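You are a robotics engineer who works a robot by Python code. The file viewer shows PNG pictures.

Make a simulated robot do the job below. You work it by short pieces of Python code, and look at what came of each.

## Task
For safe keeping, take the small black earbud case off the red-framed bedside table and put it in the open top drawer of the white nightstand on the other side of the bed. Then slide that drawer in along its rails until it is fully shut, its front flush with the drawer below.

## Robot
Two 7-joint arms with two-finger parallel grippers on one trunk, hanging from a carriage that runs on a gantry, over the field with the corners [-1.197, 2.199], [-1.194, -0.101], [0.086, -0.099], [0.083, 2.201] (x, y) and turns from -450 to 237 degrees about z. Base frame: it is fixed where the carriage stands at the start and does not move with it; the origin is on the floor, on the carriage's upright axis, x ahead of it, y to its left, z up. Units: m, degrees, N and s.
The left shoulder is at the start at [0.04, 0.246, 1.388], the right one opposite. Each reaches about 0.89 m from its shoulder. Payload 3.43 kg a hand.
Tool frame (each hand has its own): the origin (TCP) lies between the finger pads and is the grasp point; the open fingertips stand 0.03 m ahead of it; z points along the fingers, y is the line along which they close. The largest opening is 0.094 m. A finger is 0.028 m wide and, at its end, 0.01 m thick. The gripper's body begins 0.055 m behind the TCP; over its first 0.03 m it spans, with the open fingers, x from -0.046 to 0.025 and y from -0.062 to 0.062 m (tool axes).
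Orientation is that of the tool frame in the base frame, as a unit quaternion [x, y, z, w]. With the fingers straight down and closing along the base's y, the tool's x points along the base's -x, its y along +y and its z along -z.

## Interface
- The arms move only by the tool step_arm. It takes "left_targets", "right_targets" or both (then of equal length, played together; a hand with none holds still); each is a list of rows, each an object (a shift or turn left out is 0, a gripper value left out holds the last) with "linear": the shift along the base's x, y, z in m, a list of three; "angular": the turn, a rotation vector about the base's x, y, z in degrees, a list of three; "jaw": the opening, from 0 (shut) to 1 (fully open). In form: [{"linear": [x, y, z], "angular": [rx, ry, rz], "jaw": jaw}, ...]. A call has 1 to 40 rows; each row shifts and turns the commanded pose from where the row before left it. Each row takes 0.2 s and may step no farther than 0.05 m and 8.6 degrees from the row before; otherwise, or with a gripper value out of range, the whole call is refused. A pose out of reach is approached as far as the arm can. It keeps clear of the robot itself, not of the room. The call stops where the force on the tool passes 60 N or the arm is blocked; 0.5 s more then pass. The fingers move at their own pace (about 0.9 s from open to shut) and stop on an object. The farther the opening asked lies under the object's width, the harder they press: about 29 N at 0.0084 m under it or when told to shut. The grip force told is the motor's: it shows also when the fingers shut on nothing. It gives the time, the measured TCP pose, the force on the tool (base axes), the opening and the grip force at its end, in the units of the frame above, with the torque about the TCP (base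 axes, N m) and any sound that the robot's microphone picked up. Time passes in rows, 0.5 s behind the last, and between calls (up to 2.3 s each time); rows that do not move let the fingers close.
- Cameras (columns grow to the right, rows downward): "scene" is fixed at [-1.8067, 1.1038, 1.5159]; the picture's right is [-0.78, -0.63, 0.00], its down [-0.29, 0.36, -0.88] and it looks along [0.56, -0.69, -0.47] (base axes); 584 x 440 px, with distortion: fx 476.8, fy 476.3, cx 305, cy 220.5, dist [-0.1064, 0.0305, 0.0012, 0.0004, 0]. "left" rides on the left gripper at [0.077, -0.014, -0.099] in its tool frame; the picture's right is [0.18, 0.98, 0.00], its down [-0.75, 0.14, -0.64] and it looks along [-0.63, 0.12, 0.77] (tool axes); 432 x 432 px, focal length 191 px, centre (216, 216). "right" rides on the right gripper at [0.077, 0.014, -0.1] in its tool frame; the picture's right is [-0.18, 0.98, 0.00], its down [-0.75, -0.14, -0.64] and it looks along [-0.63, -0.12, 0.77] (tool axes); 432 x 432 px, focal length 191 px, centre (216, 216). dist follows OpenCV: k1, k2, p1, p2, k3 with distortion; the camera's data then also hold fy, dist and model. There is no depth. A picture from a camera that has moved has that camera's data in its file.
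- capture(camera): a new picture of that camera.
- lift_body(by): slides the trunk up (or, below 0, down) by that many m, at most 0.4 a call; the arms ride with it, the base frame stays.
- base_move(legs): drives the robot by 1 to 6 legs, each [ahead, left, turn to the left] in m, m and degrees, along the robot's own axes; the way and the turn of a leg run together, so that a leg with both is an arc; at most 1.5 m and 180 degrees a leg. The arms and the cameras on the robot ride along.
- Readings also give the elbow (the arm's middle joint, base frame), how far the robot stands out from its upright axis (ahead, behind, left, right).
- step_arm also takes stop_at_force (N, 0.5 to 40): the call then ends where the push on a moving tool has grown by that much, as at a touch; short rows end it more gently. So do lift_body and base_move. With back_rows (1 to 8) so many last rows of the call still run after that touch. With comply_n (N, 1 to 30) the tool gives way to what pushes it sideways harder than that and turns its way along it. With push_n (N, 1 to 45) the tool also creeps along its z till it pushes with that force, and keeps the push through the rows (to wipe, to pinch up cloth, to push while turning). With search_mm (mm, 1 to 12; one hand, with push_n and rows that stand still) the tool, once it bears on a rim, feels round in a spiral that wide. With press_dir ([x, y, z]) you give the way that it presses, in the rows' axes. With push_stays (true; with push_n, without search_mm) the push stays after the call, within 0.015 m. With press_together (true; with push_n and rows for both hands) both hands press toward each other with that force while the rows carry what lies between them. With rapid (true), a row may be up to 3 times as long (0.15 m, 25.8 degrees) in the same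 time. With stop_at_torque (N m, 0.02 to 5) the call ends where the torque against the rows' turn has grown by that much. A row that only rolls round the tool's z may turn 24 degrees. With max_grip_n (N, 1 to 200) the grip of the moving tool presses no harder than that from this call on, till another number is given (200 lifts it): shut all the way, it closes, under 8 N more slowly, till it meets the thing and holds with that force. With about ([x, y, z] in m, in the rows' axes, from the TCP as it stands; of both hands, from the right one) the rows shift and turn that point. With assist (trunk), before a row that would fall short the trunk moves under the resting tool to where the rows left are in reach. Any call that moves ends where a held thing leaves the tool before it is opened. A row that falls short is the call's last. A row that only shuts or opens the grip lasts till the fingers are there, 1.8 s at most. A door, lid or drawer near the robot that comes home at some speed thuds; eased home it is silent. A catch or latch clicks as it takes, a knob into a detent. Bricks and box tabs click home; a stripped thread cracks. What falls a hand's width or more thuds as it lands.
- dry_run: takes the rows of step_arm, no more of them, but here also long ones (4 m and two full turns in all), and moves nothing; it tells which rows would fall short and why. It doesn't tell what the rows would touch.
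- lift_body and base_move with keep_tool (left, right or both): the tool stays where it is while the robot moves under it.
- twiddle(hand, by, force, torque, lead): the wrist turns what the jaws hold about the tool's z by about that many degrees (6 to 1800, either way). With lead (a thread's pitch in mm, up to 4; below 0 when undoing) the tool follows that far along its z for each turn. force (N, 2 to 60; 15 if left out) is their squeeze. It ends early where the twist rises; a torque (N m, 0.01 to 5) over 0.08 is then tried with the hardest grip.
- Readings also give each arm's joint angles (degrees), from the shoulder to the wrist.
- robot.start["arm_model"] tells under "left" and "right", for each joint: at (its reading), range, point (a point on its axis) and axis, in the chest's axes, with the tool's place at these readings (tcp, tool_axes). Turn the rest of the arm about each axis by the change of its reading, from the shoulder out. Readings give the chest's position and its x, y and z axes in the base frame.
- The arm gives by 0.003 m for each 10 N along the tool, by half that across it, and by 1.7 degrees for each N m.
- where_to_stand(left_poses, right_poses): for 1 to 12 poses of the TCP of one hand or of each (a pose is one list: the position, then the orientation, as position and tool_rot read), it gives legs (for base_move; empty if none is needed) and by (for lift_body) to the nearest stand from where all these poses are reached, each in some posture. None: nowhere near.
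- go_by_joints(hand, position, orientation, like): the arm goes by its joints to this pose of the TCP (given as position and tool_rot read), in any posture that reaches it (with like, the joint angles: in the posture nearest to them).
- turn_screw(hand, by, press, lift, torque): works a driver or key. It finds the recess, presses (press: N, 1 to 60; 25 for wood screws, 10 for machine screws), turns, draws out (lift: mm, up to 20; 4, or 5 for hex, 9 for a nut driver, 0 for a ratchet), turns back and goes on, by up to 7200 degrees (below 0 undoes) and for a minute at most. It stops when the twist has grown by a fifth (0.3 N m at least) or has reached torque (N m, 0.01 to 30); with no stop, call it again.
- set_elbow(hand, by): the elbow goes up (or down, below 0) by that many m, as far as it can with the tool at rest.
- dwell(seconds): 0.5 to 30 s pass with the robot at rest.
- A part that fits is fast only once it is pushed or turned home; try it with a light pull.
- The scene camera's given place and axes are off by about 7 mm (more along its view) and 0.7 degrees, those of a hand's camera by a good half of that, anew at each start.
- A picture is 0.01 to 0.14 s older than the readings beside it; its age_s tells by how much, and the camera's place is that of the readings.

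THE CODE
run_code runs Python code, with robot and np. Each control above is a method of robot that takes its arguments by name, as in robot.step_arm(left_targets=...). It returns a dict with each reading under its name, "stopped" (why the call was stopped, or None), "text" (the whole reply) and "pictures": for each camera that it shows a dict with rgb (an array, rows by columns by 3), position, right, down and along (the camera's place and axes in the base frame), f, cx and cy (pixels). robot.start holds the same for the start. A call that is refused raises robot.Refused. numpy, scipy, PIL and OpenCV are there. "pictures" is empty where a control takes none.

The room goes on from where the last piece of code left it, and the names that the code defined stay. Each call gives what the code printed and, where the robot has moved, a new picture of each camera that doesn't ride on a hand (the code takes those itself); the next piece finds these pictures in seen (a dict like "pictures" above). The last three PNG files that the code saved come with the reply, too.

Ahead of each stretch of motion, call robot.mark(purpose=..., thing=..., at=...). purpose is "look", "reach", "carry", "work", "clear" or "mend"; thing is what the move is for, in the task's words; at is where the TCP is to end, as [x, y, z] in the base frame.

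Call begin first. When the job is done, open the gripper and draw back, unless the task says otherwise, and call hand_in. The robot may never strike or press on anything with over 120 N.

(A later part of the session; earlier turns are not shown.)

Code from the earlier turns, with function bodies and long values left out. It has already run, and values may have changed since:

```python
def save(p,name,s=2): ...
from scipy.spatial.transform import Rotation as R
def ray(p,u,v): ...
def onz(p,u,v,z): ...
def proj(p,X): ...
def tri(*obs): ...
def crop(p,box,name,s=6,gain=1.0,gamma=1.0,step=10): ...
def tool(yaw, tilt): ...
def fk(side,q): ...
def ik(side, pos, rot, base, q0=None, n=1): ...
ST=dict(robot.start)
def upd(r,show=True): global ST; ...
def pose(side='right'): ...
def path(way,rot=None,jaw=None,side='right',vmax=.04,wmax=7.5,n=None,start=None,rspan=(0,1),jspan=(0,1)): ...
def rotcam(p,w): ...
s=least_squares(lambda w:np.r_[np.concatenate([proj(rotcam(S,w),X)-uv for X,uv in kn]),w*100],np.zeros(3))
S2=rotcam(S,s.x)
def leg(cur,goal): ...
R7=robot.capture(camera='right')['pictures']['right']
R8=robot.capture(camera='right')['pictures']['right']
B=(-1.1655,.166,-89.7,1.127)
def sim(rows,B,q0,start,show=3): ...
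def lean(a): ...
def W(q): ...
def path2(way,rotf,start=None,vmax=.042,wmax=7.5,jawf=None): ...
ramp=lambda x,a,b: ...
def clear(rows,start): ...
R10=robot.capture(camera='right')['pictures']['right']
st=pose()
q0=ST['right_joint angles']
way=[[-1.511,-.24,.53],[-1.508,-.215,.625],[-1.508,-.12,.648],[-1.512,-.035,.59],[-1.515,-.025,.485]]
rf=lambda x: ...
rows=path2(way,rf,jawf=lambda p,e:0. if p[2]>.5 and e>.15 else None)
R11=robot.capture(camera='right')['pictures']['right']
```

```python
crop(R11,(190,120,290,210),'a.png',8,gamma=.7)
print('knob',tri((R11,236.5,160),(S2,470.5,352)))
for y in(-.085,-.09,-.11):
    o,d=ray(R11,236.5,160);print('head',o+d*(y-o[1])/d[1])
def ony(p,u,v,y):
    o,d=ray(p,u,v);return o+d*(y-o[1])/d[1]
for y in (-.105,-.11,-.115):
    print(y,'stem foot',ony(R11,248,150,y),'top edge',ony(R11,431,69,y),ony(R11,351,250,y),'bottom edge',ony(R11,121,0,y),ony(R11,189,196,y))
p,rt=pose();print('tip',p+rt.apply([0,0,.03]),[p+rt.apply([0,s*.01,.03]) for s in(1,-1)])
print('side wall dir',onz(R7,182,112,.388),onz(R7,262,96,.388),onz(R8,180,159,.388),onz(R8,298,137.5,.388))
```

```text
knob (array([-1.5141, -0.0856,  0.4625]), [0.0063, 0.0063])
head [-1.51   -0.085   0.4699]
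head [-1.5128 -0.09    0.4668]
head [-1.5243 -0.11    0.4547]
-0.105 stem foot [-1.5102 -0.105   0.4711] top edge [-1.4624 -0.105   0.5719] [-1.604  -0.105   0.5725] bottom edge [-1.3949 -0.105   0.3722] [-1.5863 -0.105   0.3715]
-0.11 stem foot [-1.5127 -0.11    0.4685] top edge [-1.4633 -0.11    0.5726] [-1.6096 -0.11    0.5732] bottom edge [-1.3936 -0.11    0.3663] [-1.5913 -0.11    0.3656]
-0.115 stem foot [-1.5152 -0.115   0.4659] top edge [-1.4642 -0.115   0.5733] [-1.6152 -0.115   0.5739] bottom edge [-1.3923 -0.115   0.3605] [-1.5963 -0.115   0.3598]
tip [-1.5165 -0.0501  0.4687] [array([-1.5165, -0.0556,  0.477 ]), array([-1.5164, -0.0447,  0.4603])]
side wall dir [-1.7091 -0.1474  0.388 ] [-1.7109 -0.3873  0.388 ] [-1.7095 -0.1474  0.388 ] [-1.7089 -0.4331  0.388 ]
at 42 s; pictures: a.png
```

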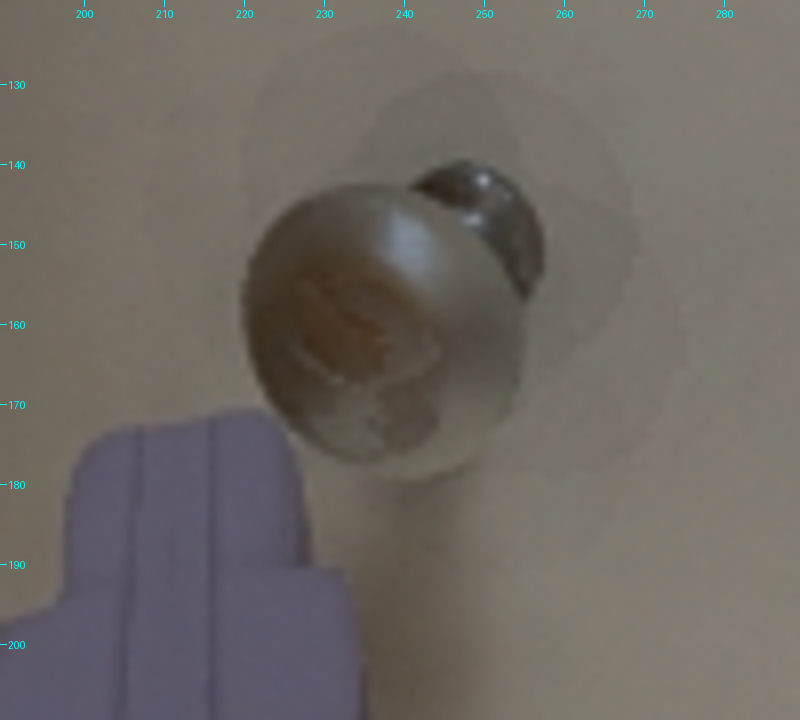

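```python
robot.mark(purpose='work',thing='top drawer of the white nightstand',at=[-1.512,-.30,.477])
dy=[.008,.008,.008,.009,.013,.017,.02,.021,.021,.021,.02,.018,.014,.01,.006]
rows=[{'linear':[.0017 if i<2 else 0,-d,-.004 if i<2 else 0]} for i,d in enumerate(dy)]
print(sum(dy))
upd(robot.step_arm(right_targets=rows))
R12=robot.capture(camera='right')['pictures']['right'];crop(R12,(0,0,432,432),'a.png',2,gamma=.6,step=20)
```

```text
0.214
time: 45.0
left_position: [-1.0067, -0.3348, 0.8278]
left_tool_rot: [0.632, 0.728, -0.225, 0.14]
left_ft_force: [-0.8, -0.3, -0.4]
left_wrist_torque: [-0.01, -0.02, -0.01]
left_width: 0.094
left_grip_force: 0.1
left_joint angles: [5.9, -6.1, -4.5, 121.3, -20.5, -97.6, 31.0]
left_elbow: [-0.9564, 0.0598, 0.7955]
right_position: [-1.5099, -0.2387, 0.4771]
right_tool_rot: [0.881, -0.008, -0.013, 0.474]
right_ft_force: [-0.5, 3.1, -2.2]
right_wrist_torque: [0.11, 0.05, 0.03]
right_width: 0.0003
right_grip_force: 15.4
right_joint angles: [-19.5, 14.8, -3.8, 76.3, 2.1, -0.3, 105.5]
right_elbow: [-1.4976, 0.2056, 0.8087]
right joints allow a turn about the tool's z of: [100.0, -360.0]
trunk travel left (down, up): [-0.36, 0.421]
robot x, y, heading: [-1.1644, 0.1623, -89.6]
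stands out: [0.532, 0.116, 0.309, 0.392]
chest position: [-1.1653, 0.1664, 1.1272]
chest axes: [[0.0045, -1.0, -0.0004], [1.0, 0.0045, 0.0001], [-0.0001, -0.0004, 1.0]]
at 45 s; pictures: scene, a.png
```

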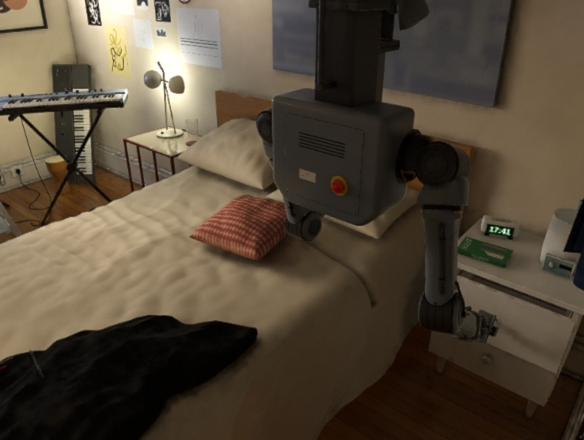

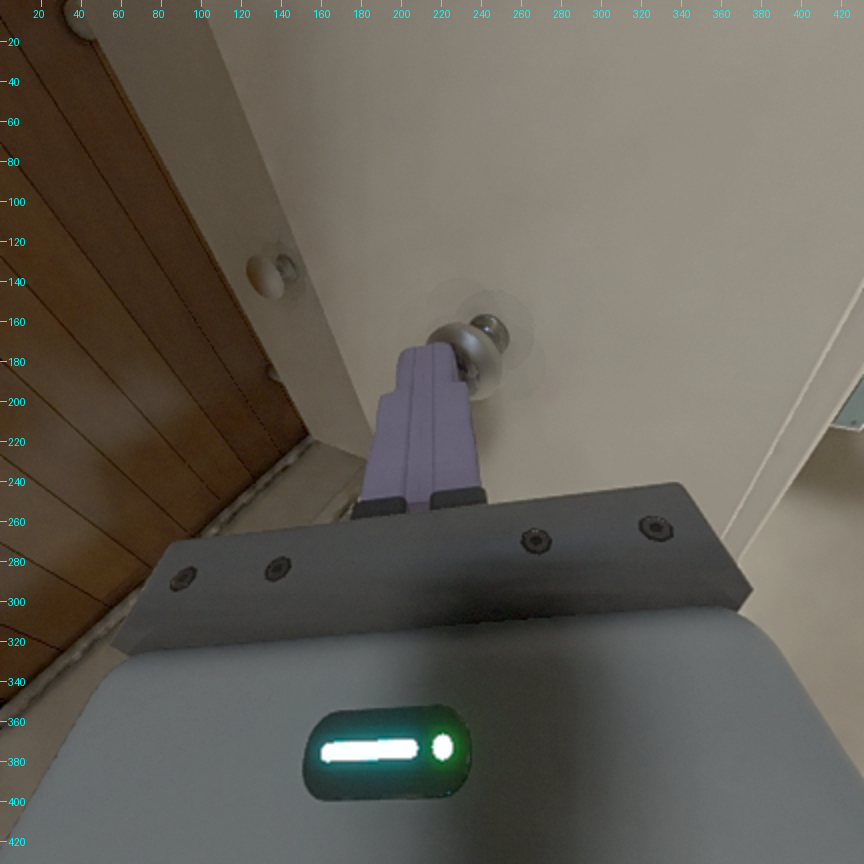

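```python
def onx(p,u,v,x):
    o,d=ray(p,u,v);return o+d*(x-o[0])/d[0]
print('upper',onx(R12,232,179,-1.512),'lower',onx(R12,132,137.5,-1.512),tri((R12,132,137.5),(rotcam(seen['scene'],s.x),486,360)))
rows=[{'linear':[0,-.005,0]}]*6+[{'linear':[0,-.003,0]}]*17
upd(robot.step_arm(right_targets=rows,stop_at_force=12))
R13=robot.capture(camera='right')['pictures']['right'];crop(R13,(0,0,432,432),'a.png',2,gamma=.6,step=20)
```

```text
upper [-1.512  -0.2775  0.4666] lower [-1.512  -0.3407  0.2481] (array([-1.5167, -0.3549,  0.2156]), [0.0058, 0.0058])
time: 49.7
left_position: [-1.006, -0.334, 0.8268]
left_tool_rot: [0.633, 0.728, -0.225, 0.139]
left_ft_force: [0.4, -0.1, -0.7]
left_wrist_torque: [0.01, 0.02, -0.01]
left_width: 0.094
left_grip_force: 0.1
left_joint angles: [5.9, -6.1, -4.5, 121.3, -20.5, -97.5, 31.0]
left_elbow: [-0.9578, 0.0621, 0.7952]
right_position: [-1.5114, -0.3028, 0.4776]
right_tool_rot: [0.88, -0.008, -0.013, 0.475]
right_ft_force: [-0.6, 4.6, 2.6]
right_wrist_torque: [-0.05, -0.02, 0.06]
right_width: 0.0003
right_grip_force: 15.2
right_joint angles: [-9.3, 14.4, -5.2, 68.0, 0.9, -1.6, 105.5]
right_elbow: [-1.4941, 0.146, 0.7994]
right joints allow a turn about the tool's z of: [110.0, -360.0]
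trunk travel left (down, up): [-0.36, 0.421]
robot x, y, heading: [-1.1644, 0.1623, -89.6]
stands out: [0.531, 0.094, 0.309, 0.392]
chest position: [-1.1665, 0.1671, 1.1268]
chest axes: [[0.0045, -1.0, -0.0009], [1.0, 0.0045, -0.0001], [0.0001, -0.0009, 1.0]]
heard: click
stopped in row 21 (right hand): the force on the tool changed by as much as was asked; the commanded pose now lies on the row's line, as far along as the tool got
at 50 s; pictures: scene, a.png
```

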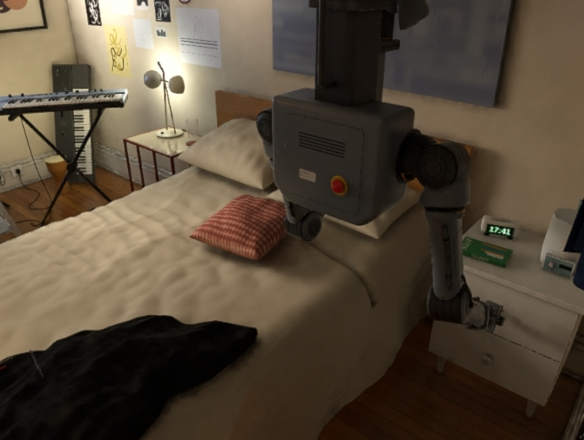

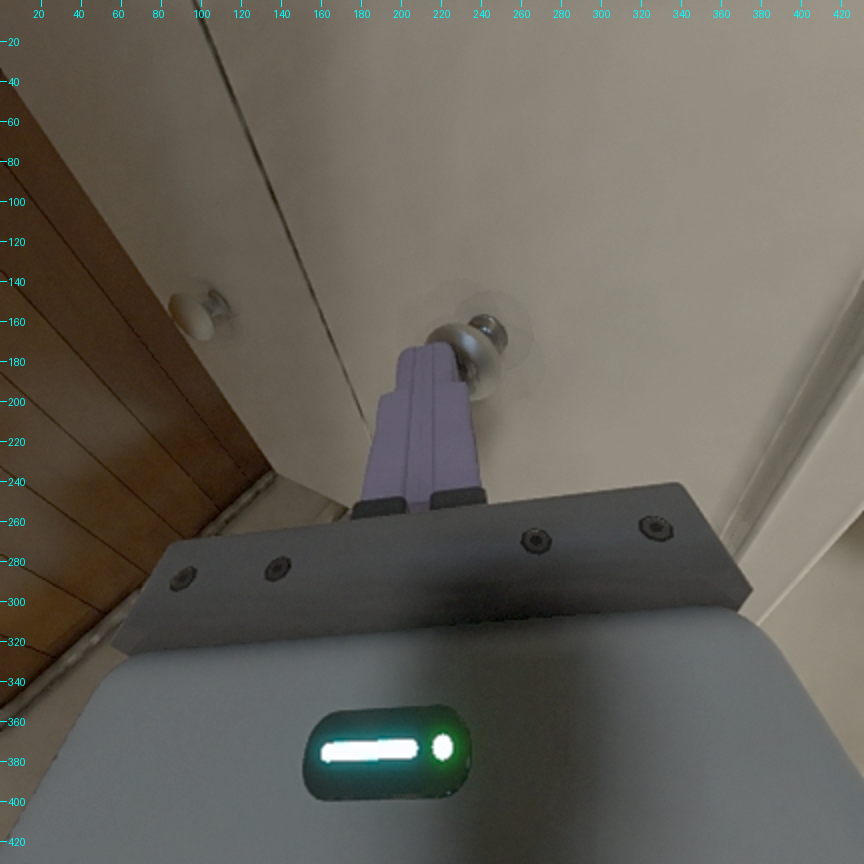

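```python
print('upper',onx(R13,231.5,179,-1.512),'lower',onx(R13,95.5,156.5,-1.512),tri((R12,132,137.5),(R13,95.5,156.5)))
robot.mark(purpose='clear',thing='top drawer of the white nightstand',at=[-1.505,-.15,.52])
rows=path([[-1.511,-.25,.485],[-1.505,-.15,.52]],vmax=.03)
for i,row in enumerate(rows):
    if i>=2: row['jaw']=1.
print(len(rows))
upd(robot.step_arm(right_targets=rows))
R14=robot.capture(camera='right')['pictures']['right'];crop(R14,(0,0,432,300),'a.png',3,gamma=.6,step=20)
S3=robot.capture(camera='scene')['pictures']['scene'];crop(S3,(390,190,584,440),'b.png',4,gamma=.7)
crop(S3,(110,50,230,190),'c.png',6)
```

```text
upper [-1.512  -0.3406  0.4658] lower [-1.512  -0.3402  0.2475] (array([-1.511 , -0.3386,  0.2516]), [0.0001, 0.0001])
7
time: 51.5
left_position: [-1.0056, -0.3334, 0.8263]
left_tool_rot: [0.632, 0.728, -0.226, 0.139]
left_ft_force: [0.4, -0.9, -1.3]
left_wrist_torque: [0.0, -0.01, 0.0]
left_width: 0.094
left_grip_force: 0.0
left_joint angles: [5.9, -6.1, -4.5, 121.3, -20.5, -97.5, 31.0]
left_elbow: [-0.9579, 0.0596, 0.795]
right_position: [-1.5051, -0.1507, 0.521]
right_tool_rot: [0.879, -0.01, -0.013, 0.477]
right_ft_force: [0.2, -0.4, 0.0]
right_wrist_torque: [0.0, 0.01, 0.03]
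right_width: 0.0938
right_grip_force: 0.0
right_joint angles: [-36.7, 15.5, -1.4, 93.9, 4.3, -0.9, 105.7]
right_elbow: [-1.5005, 0.2981, 0.8438]
right joints allow a turn about the tool's z of: [90.0, -320.0]
trunk travel left (down, up): [-0.36, 0.421]
robot x, y, heading: [-1.1644, 0.1623, -89.6]
stands out: [0.532, 0.206, 0.309, 0.396]
chest position: [-1.1656, 0.1659, 1.1274]
chest axes: [[0.0045, -1.0, 0.0], [1.0, 0.0045, 0.0], [0.0, 0.0, 1.0]]
at 51 s; pictures: scene, a.png, b.png, c.png
```

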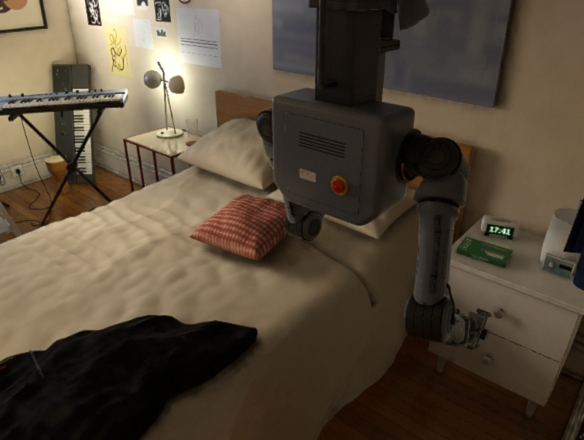

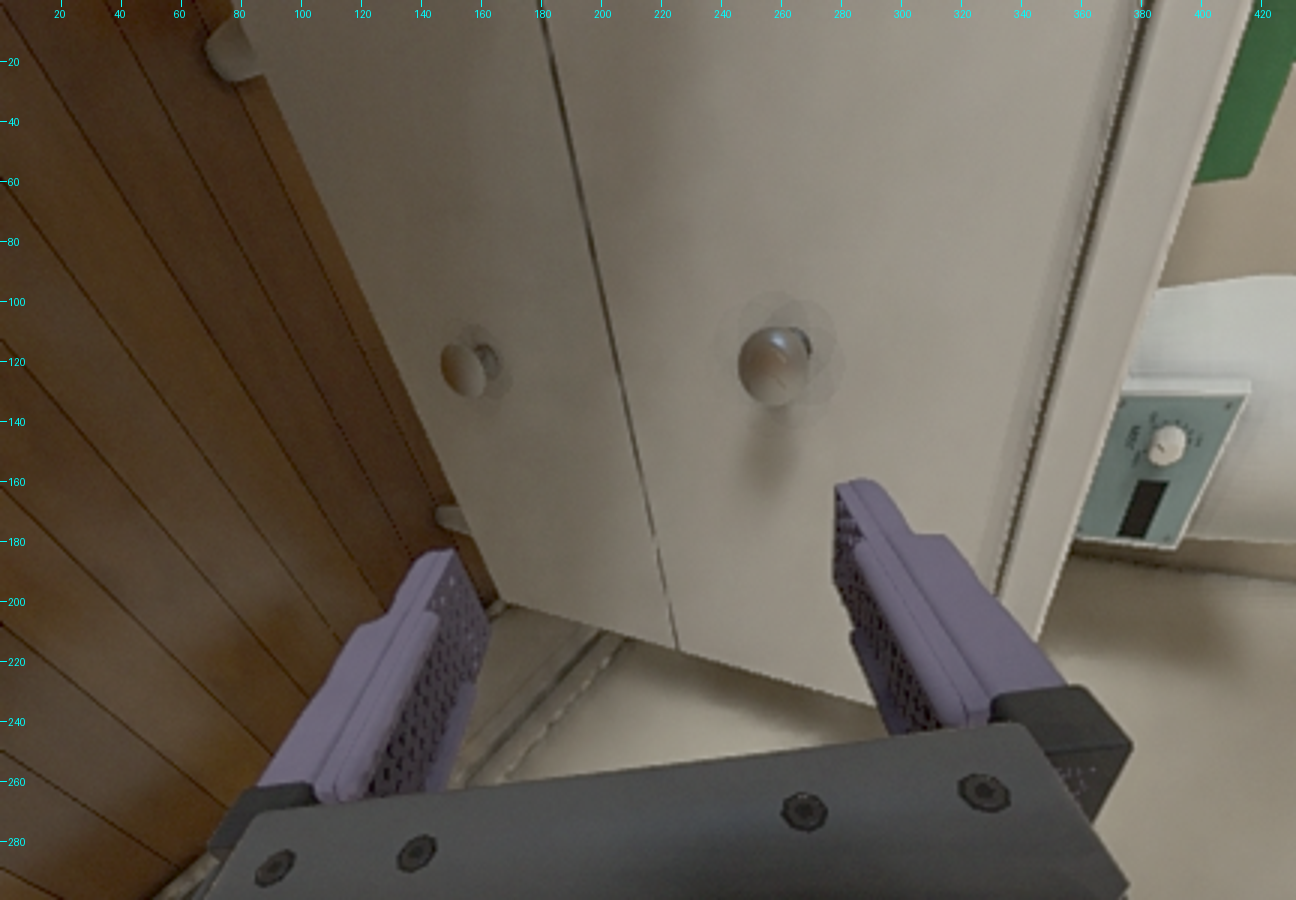

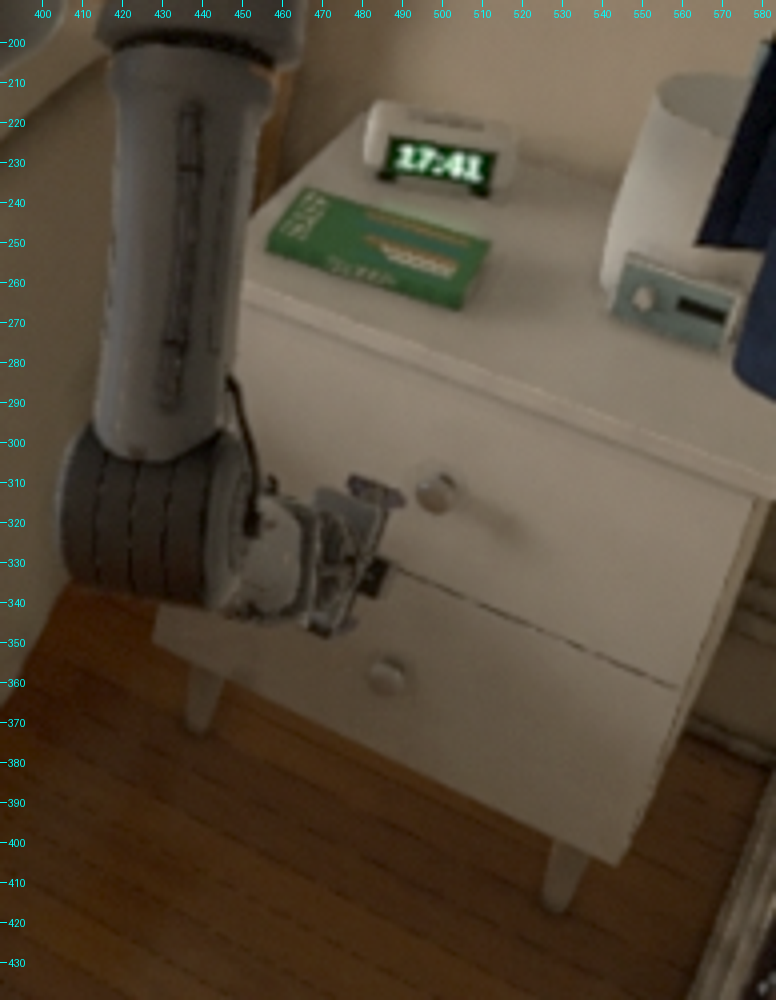

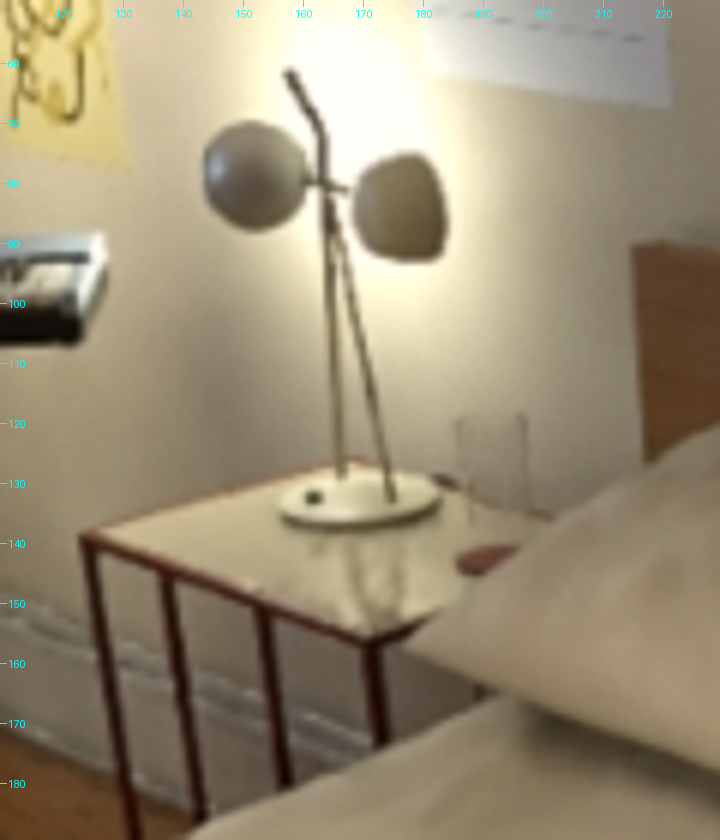

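```python
R15=robot.capture(camera='right')['pictures']['right']
print('upper',onx(R15,257,121.5,-1.512),'lower',onx(R15,153.5,122.5,-1.512))
crop(R15,(130,90,350,250),'a.png',5,gamma=.7,step=20)
```

```text
upper [-1.512  -0.3361  0.4689] lower [-1.512  -0.3364  0.2544]
at 51 s; pictures: a.png
```

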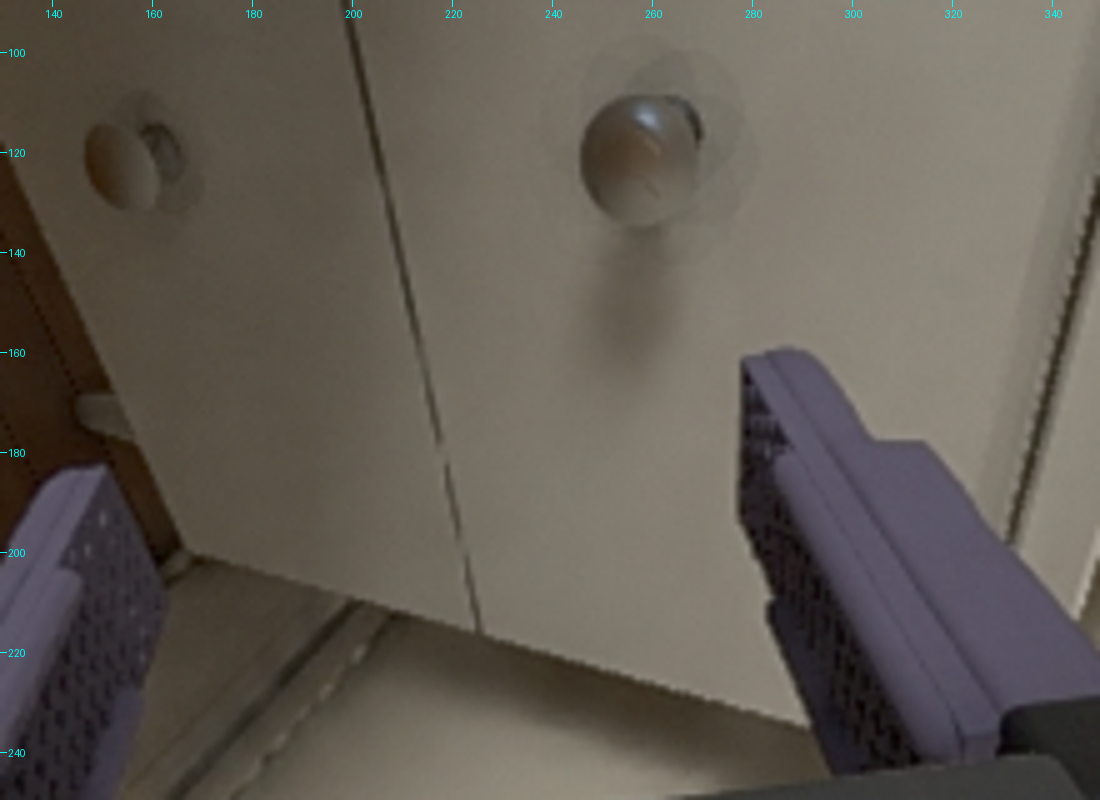

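Request:
hand_in()

```text
Handed in.
```

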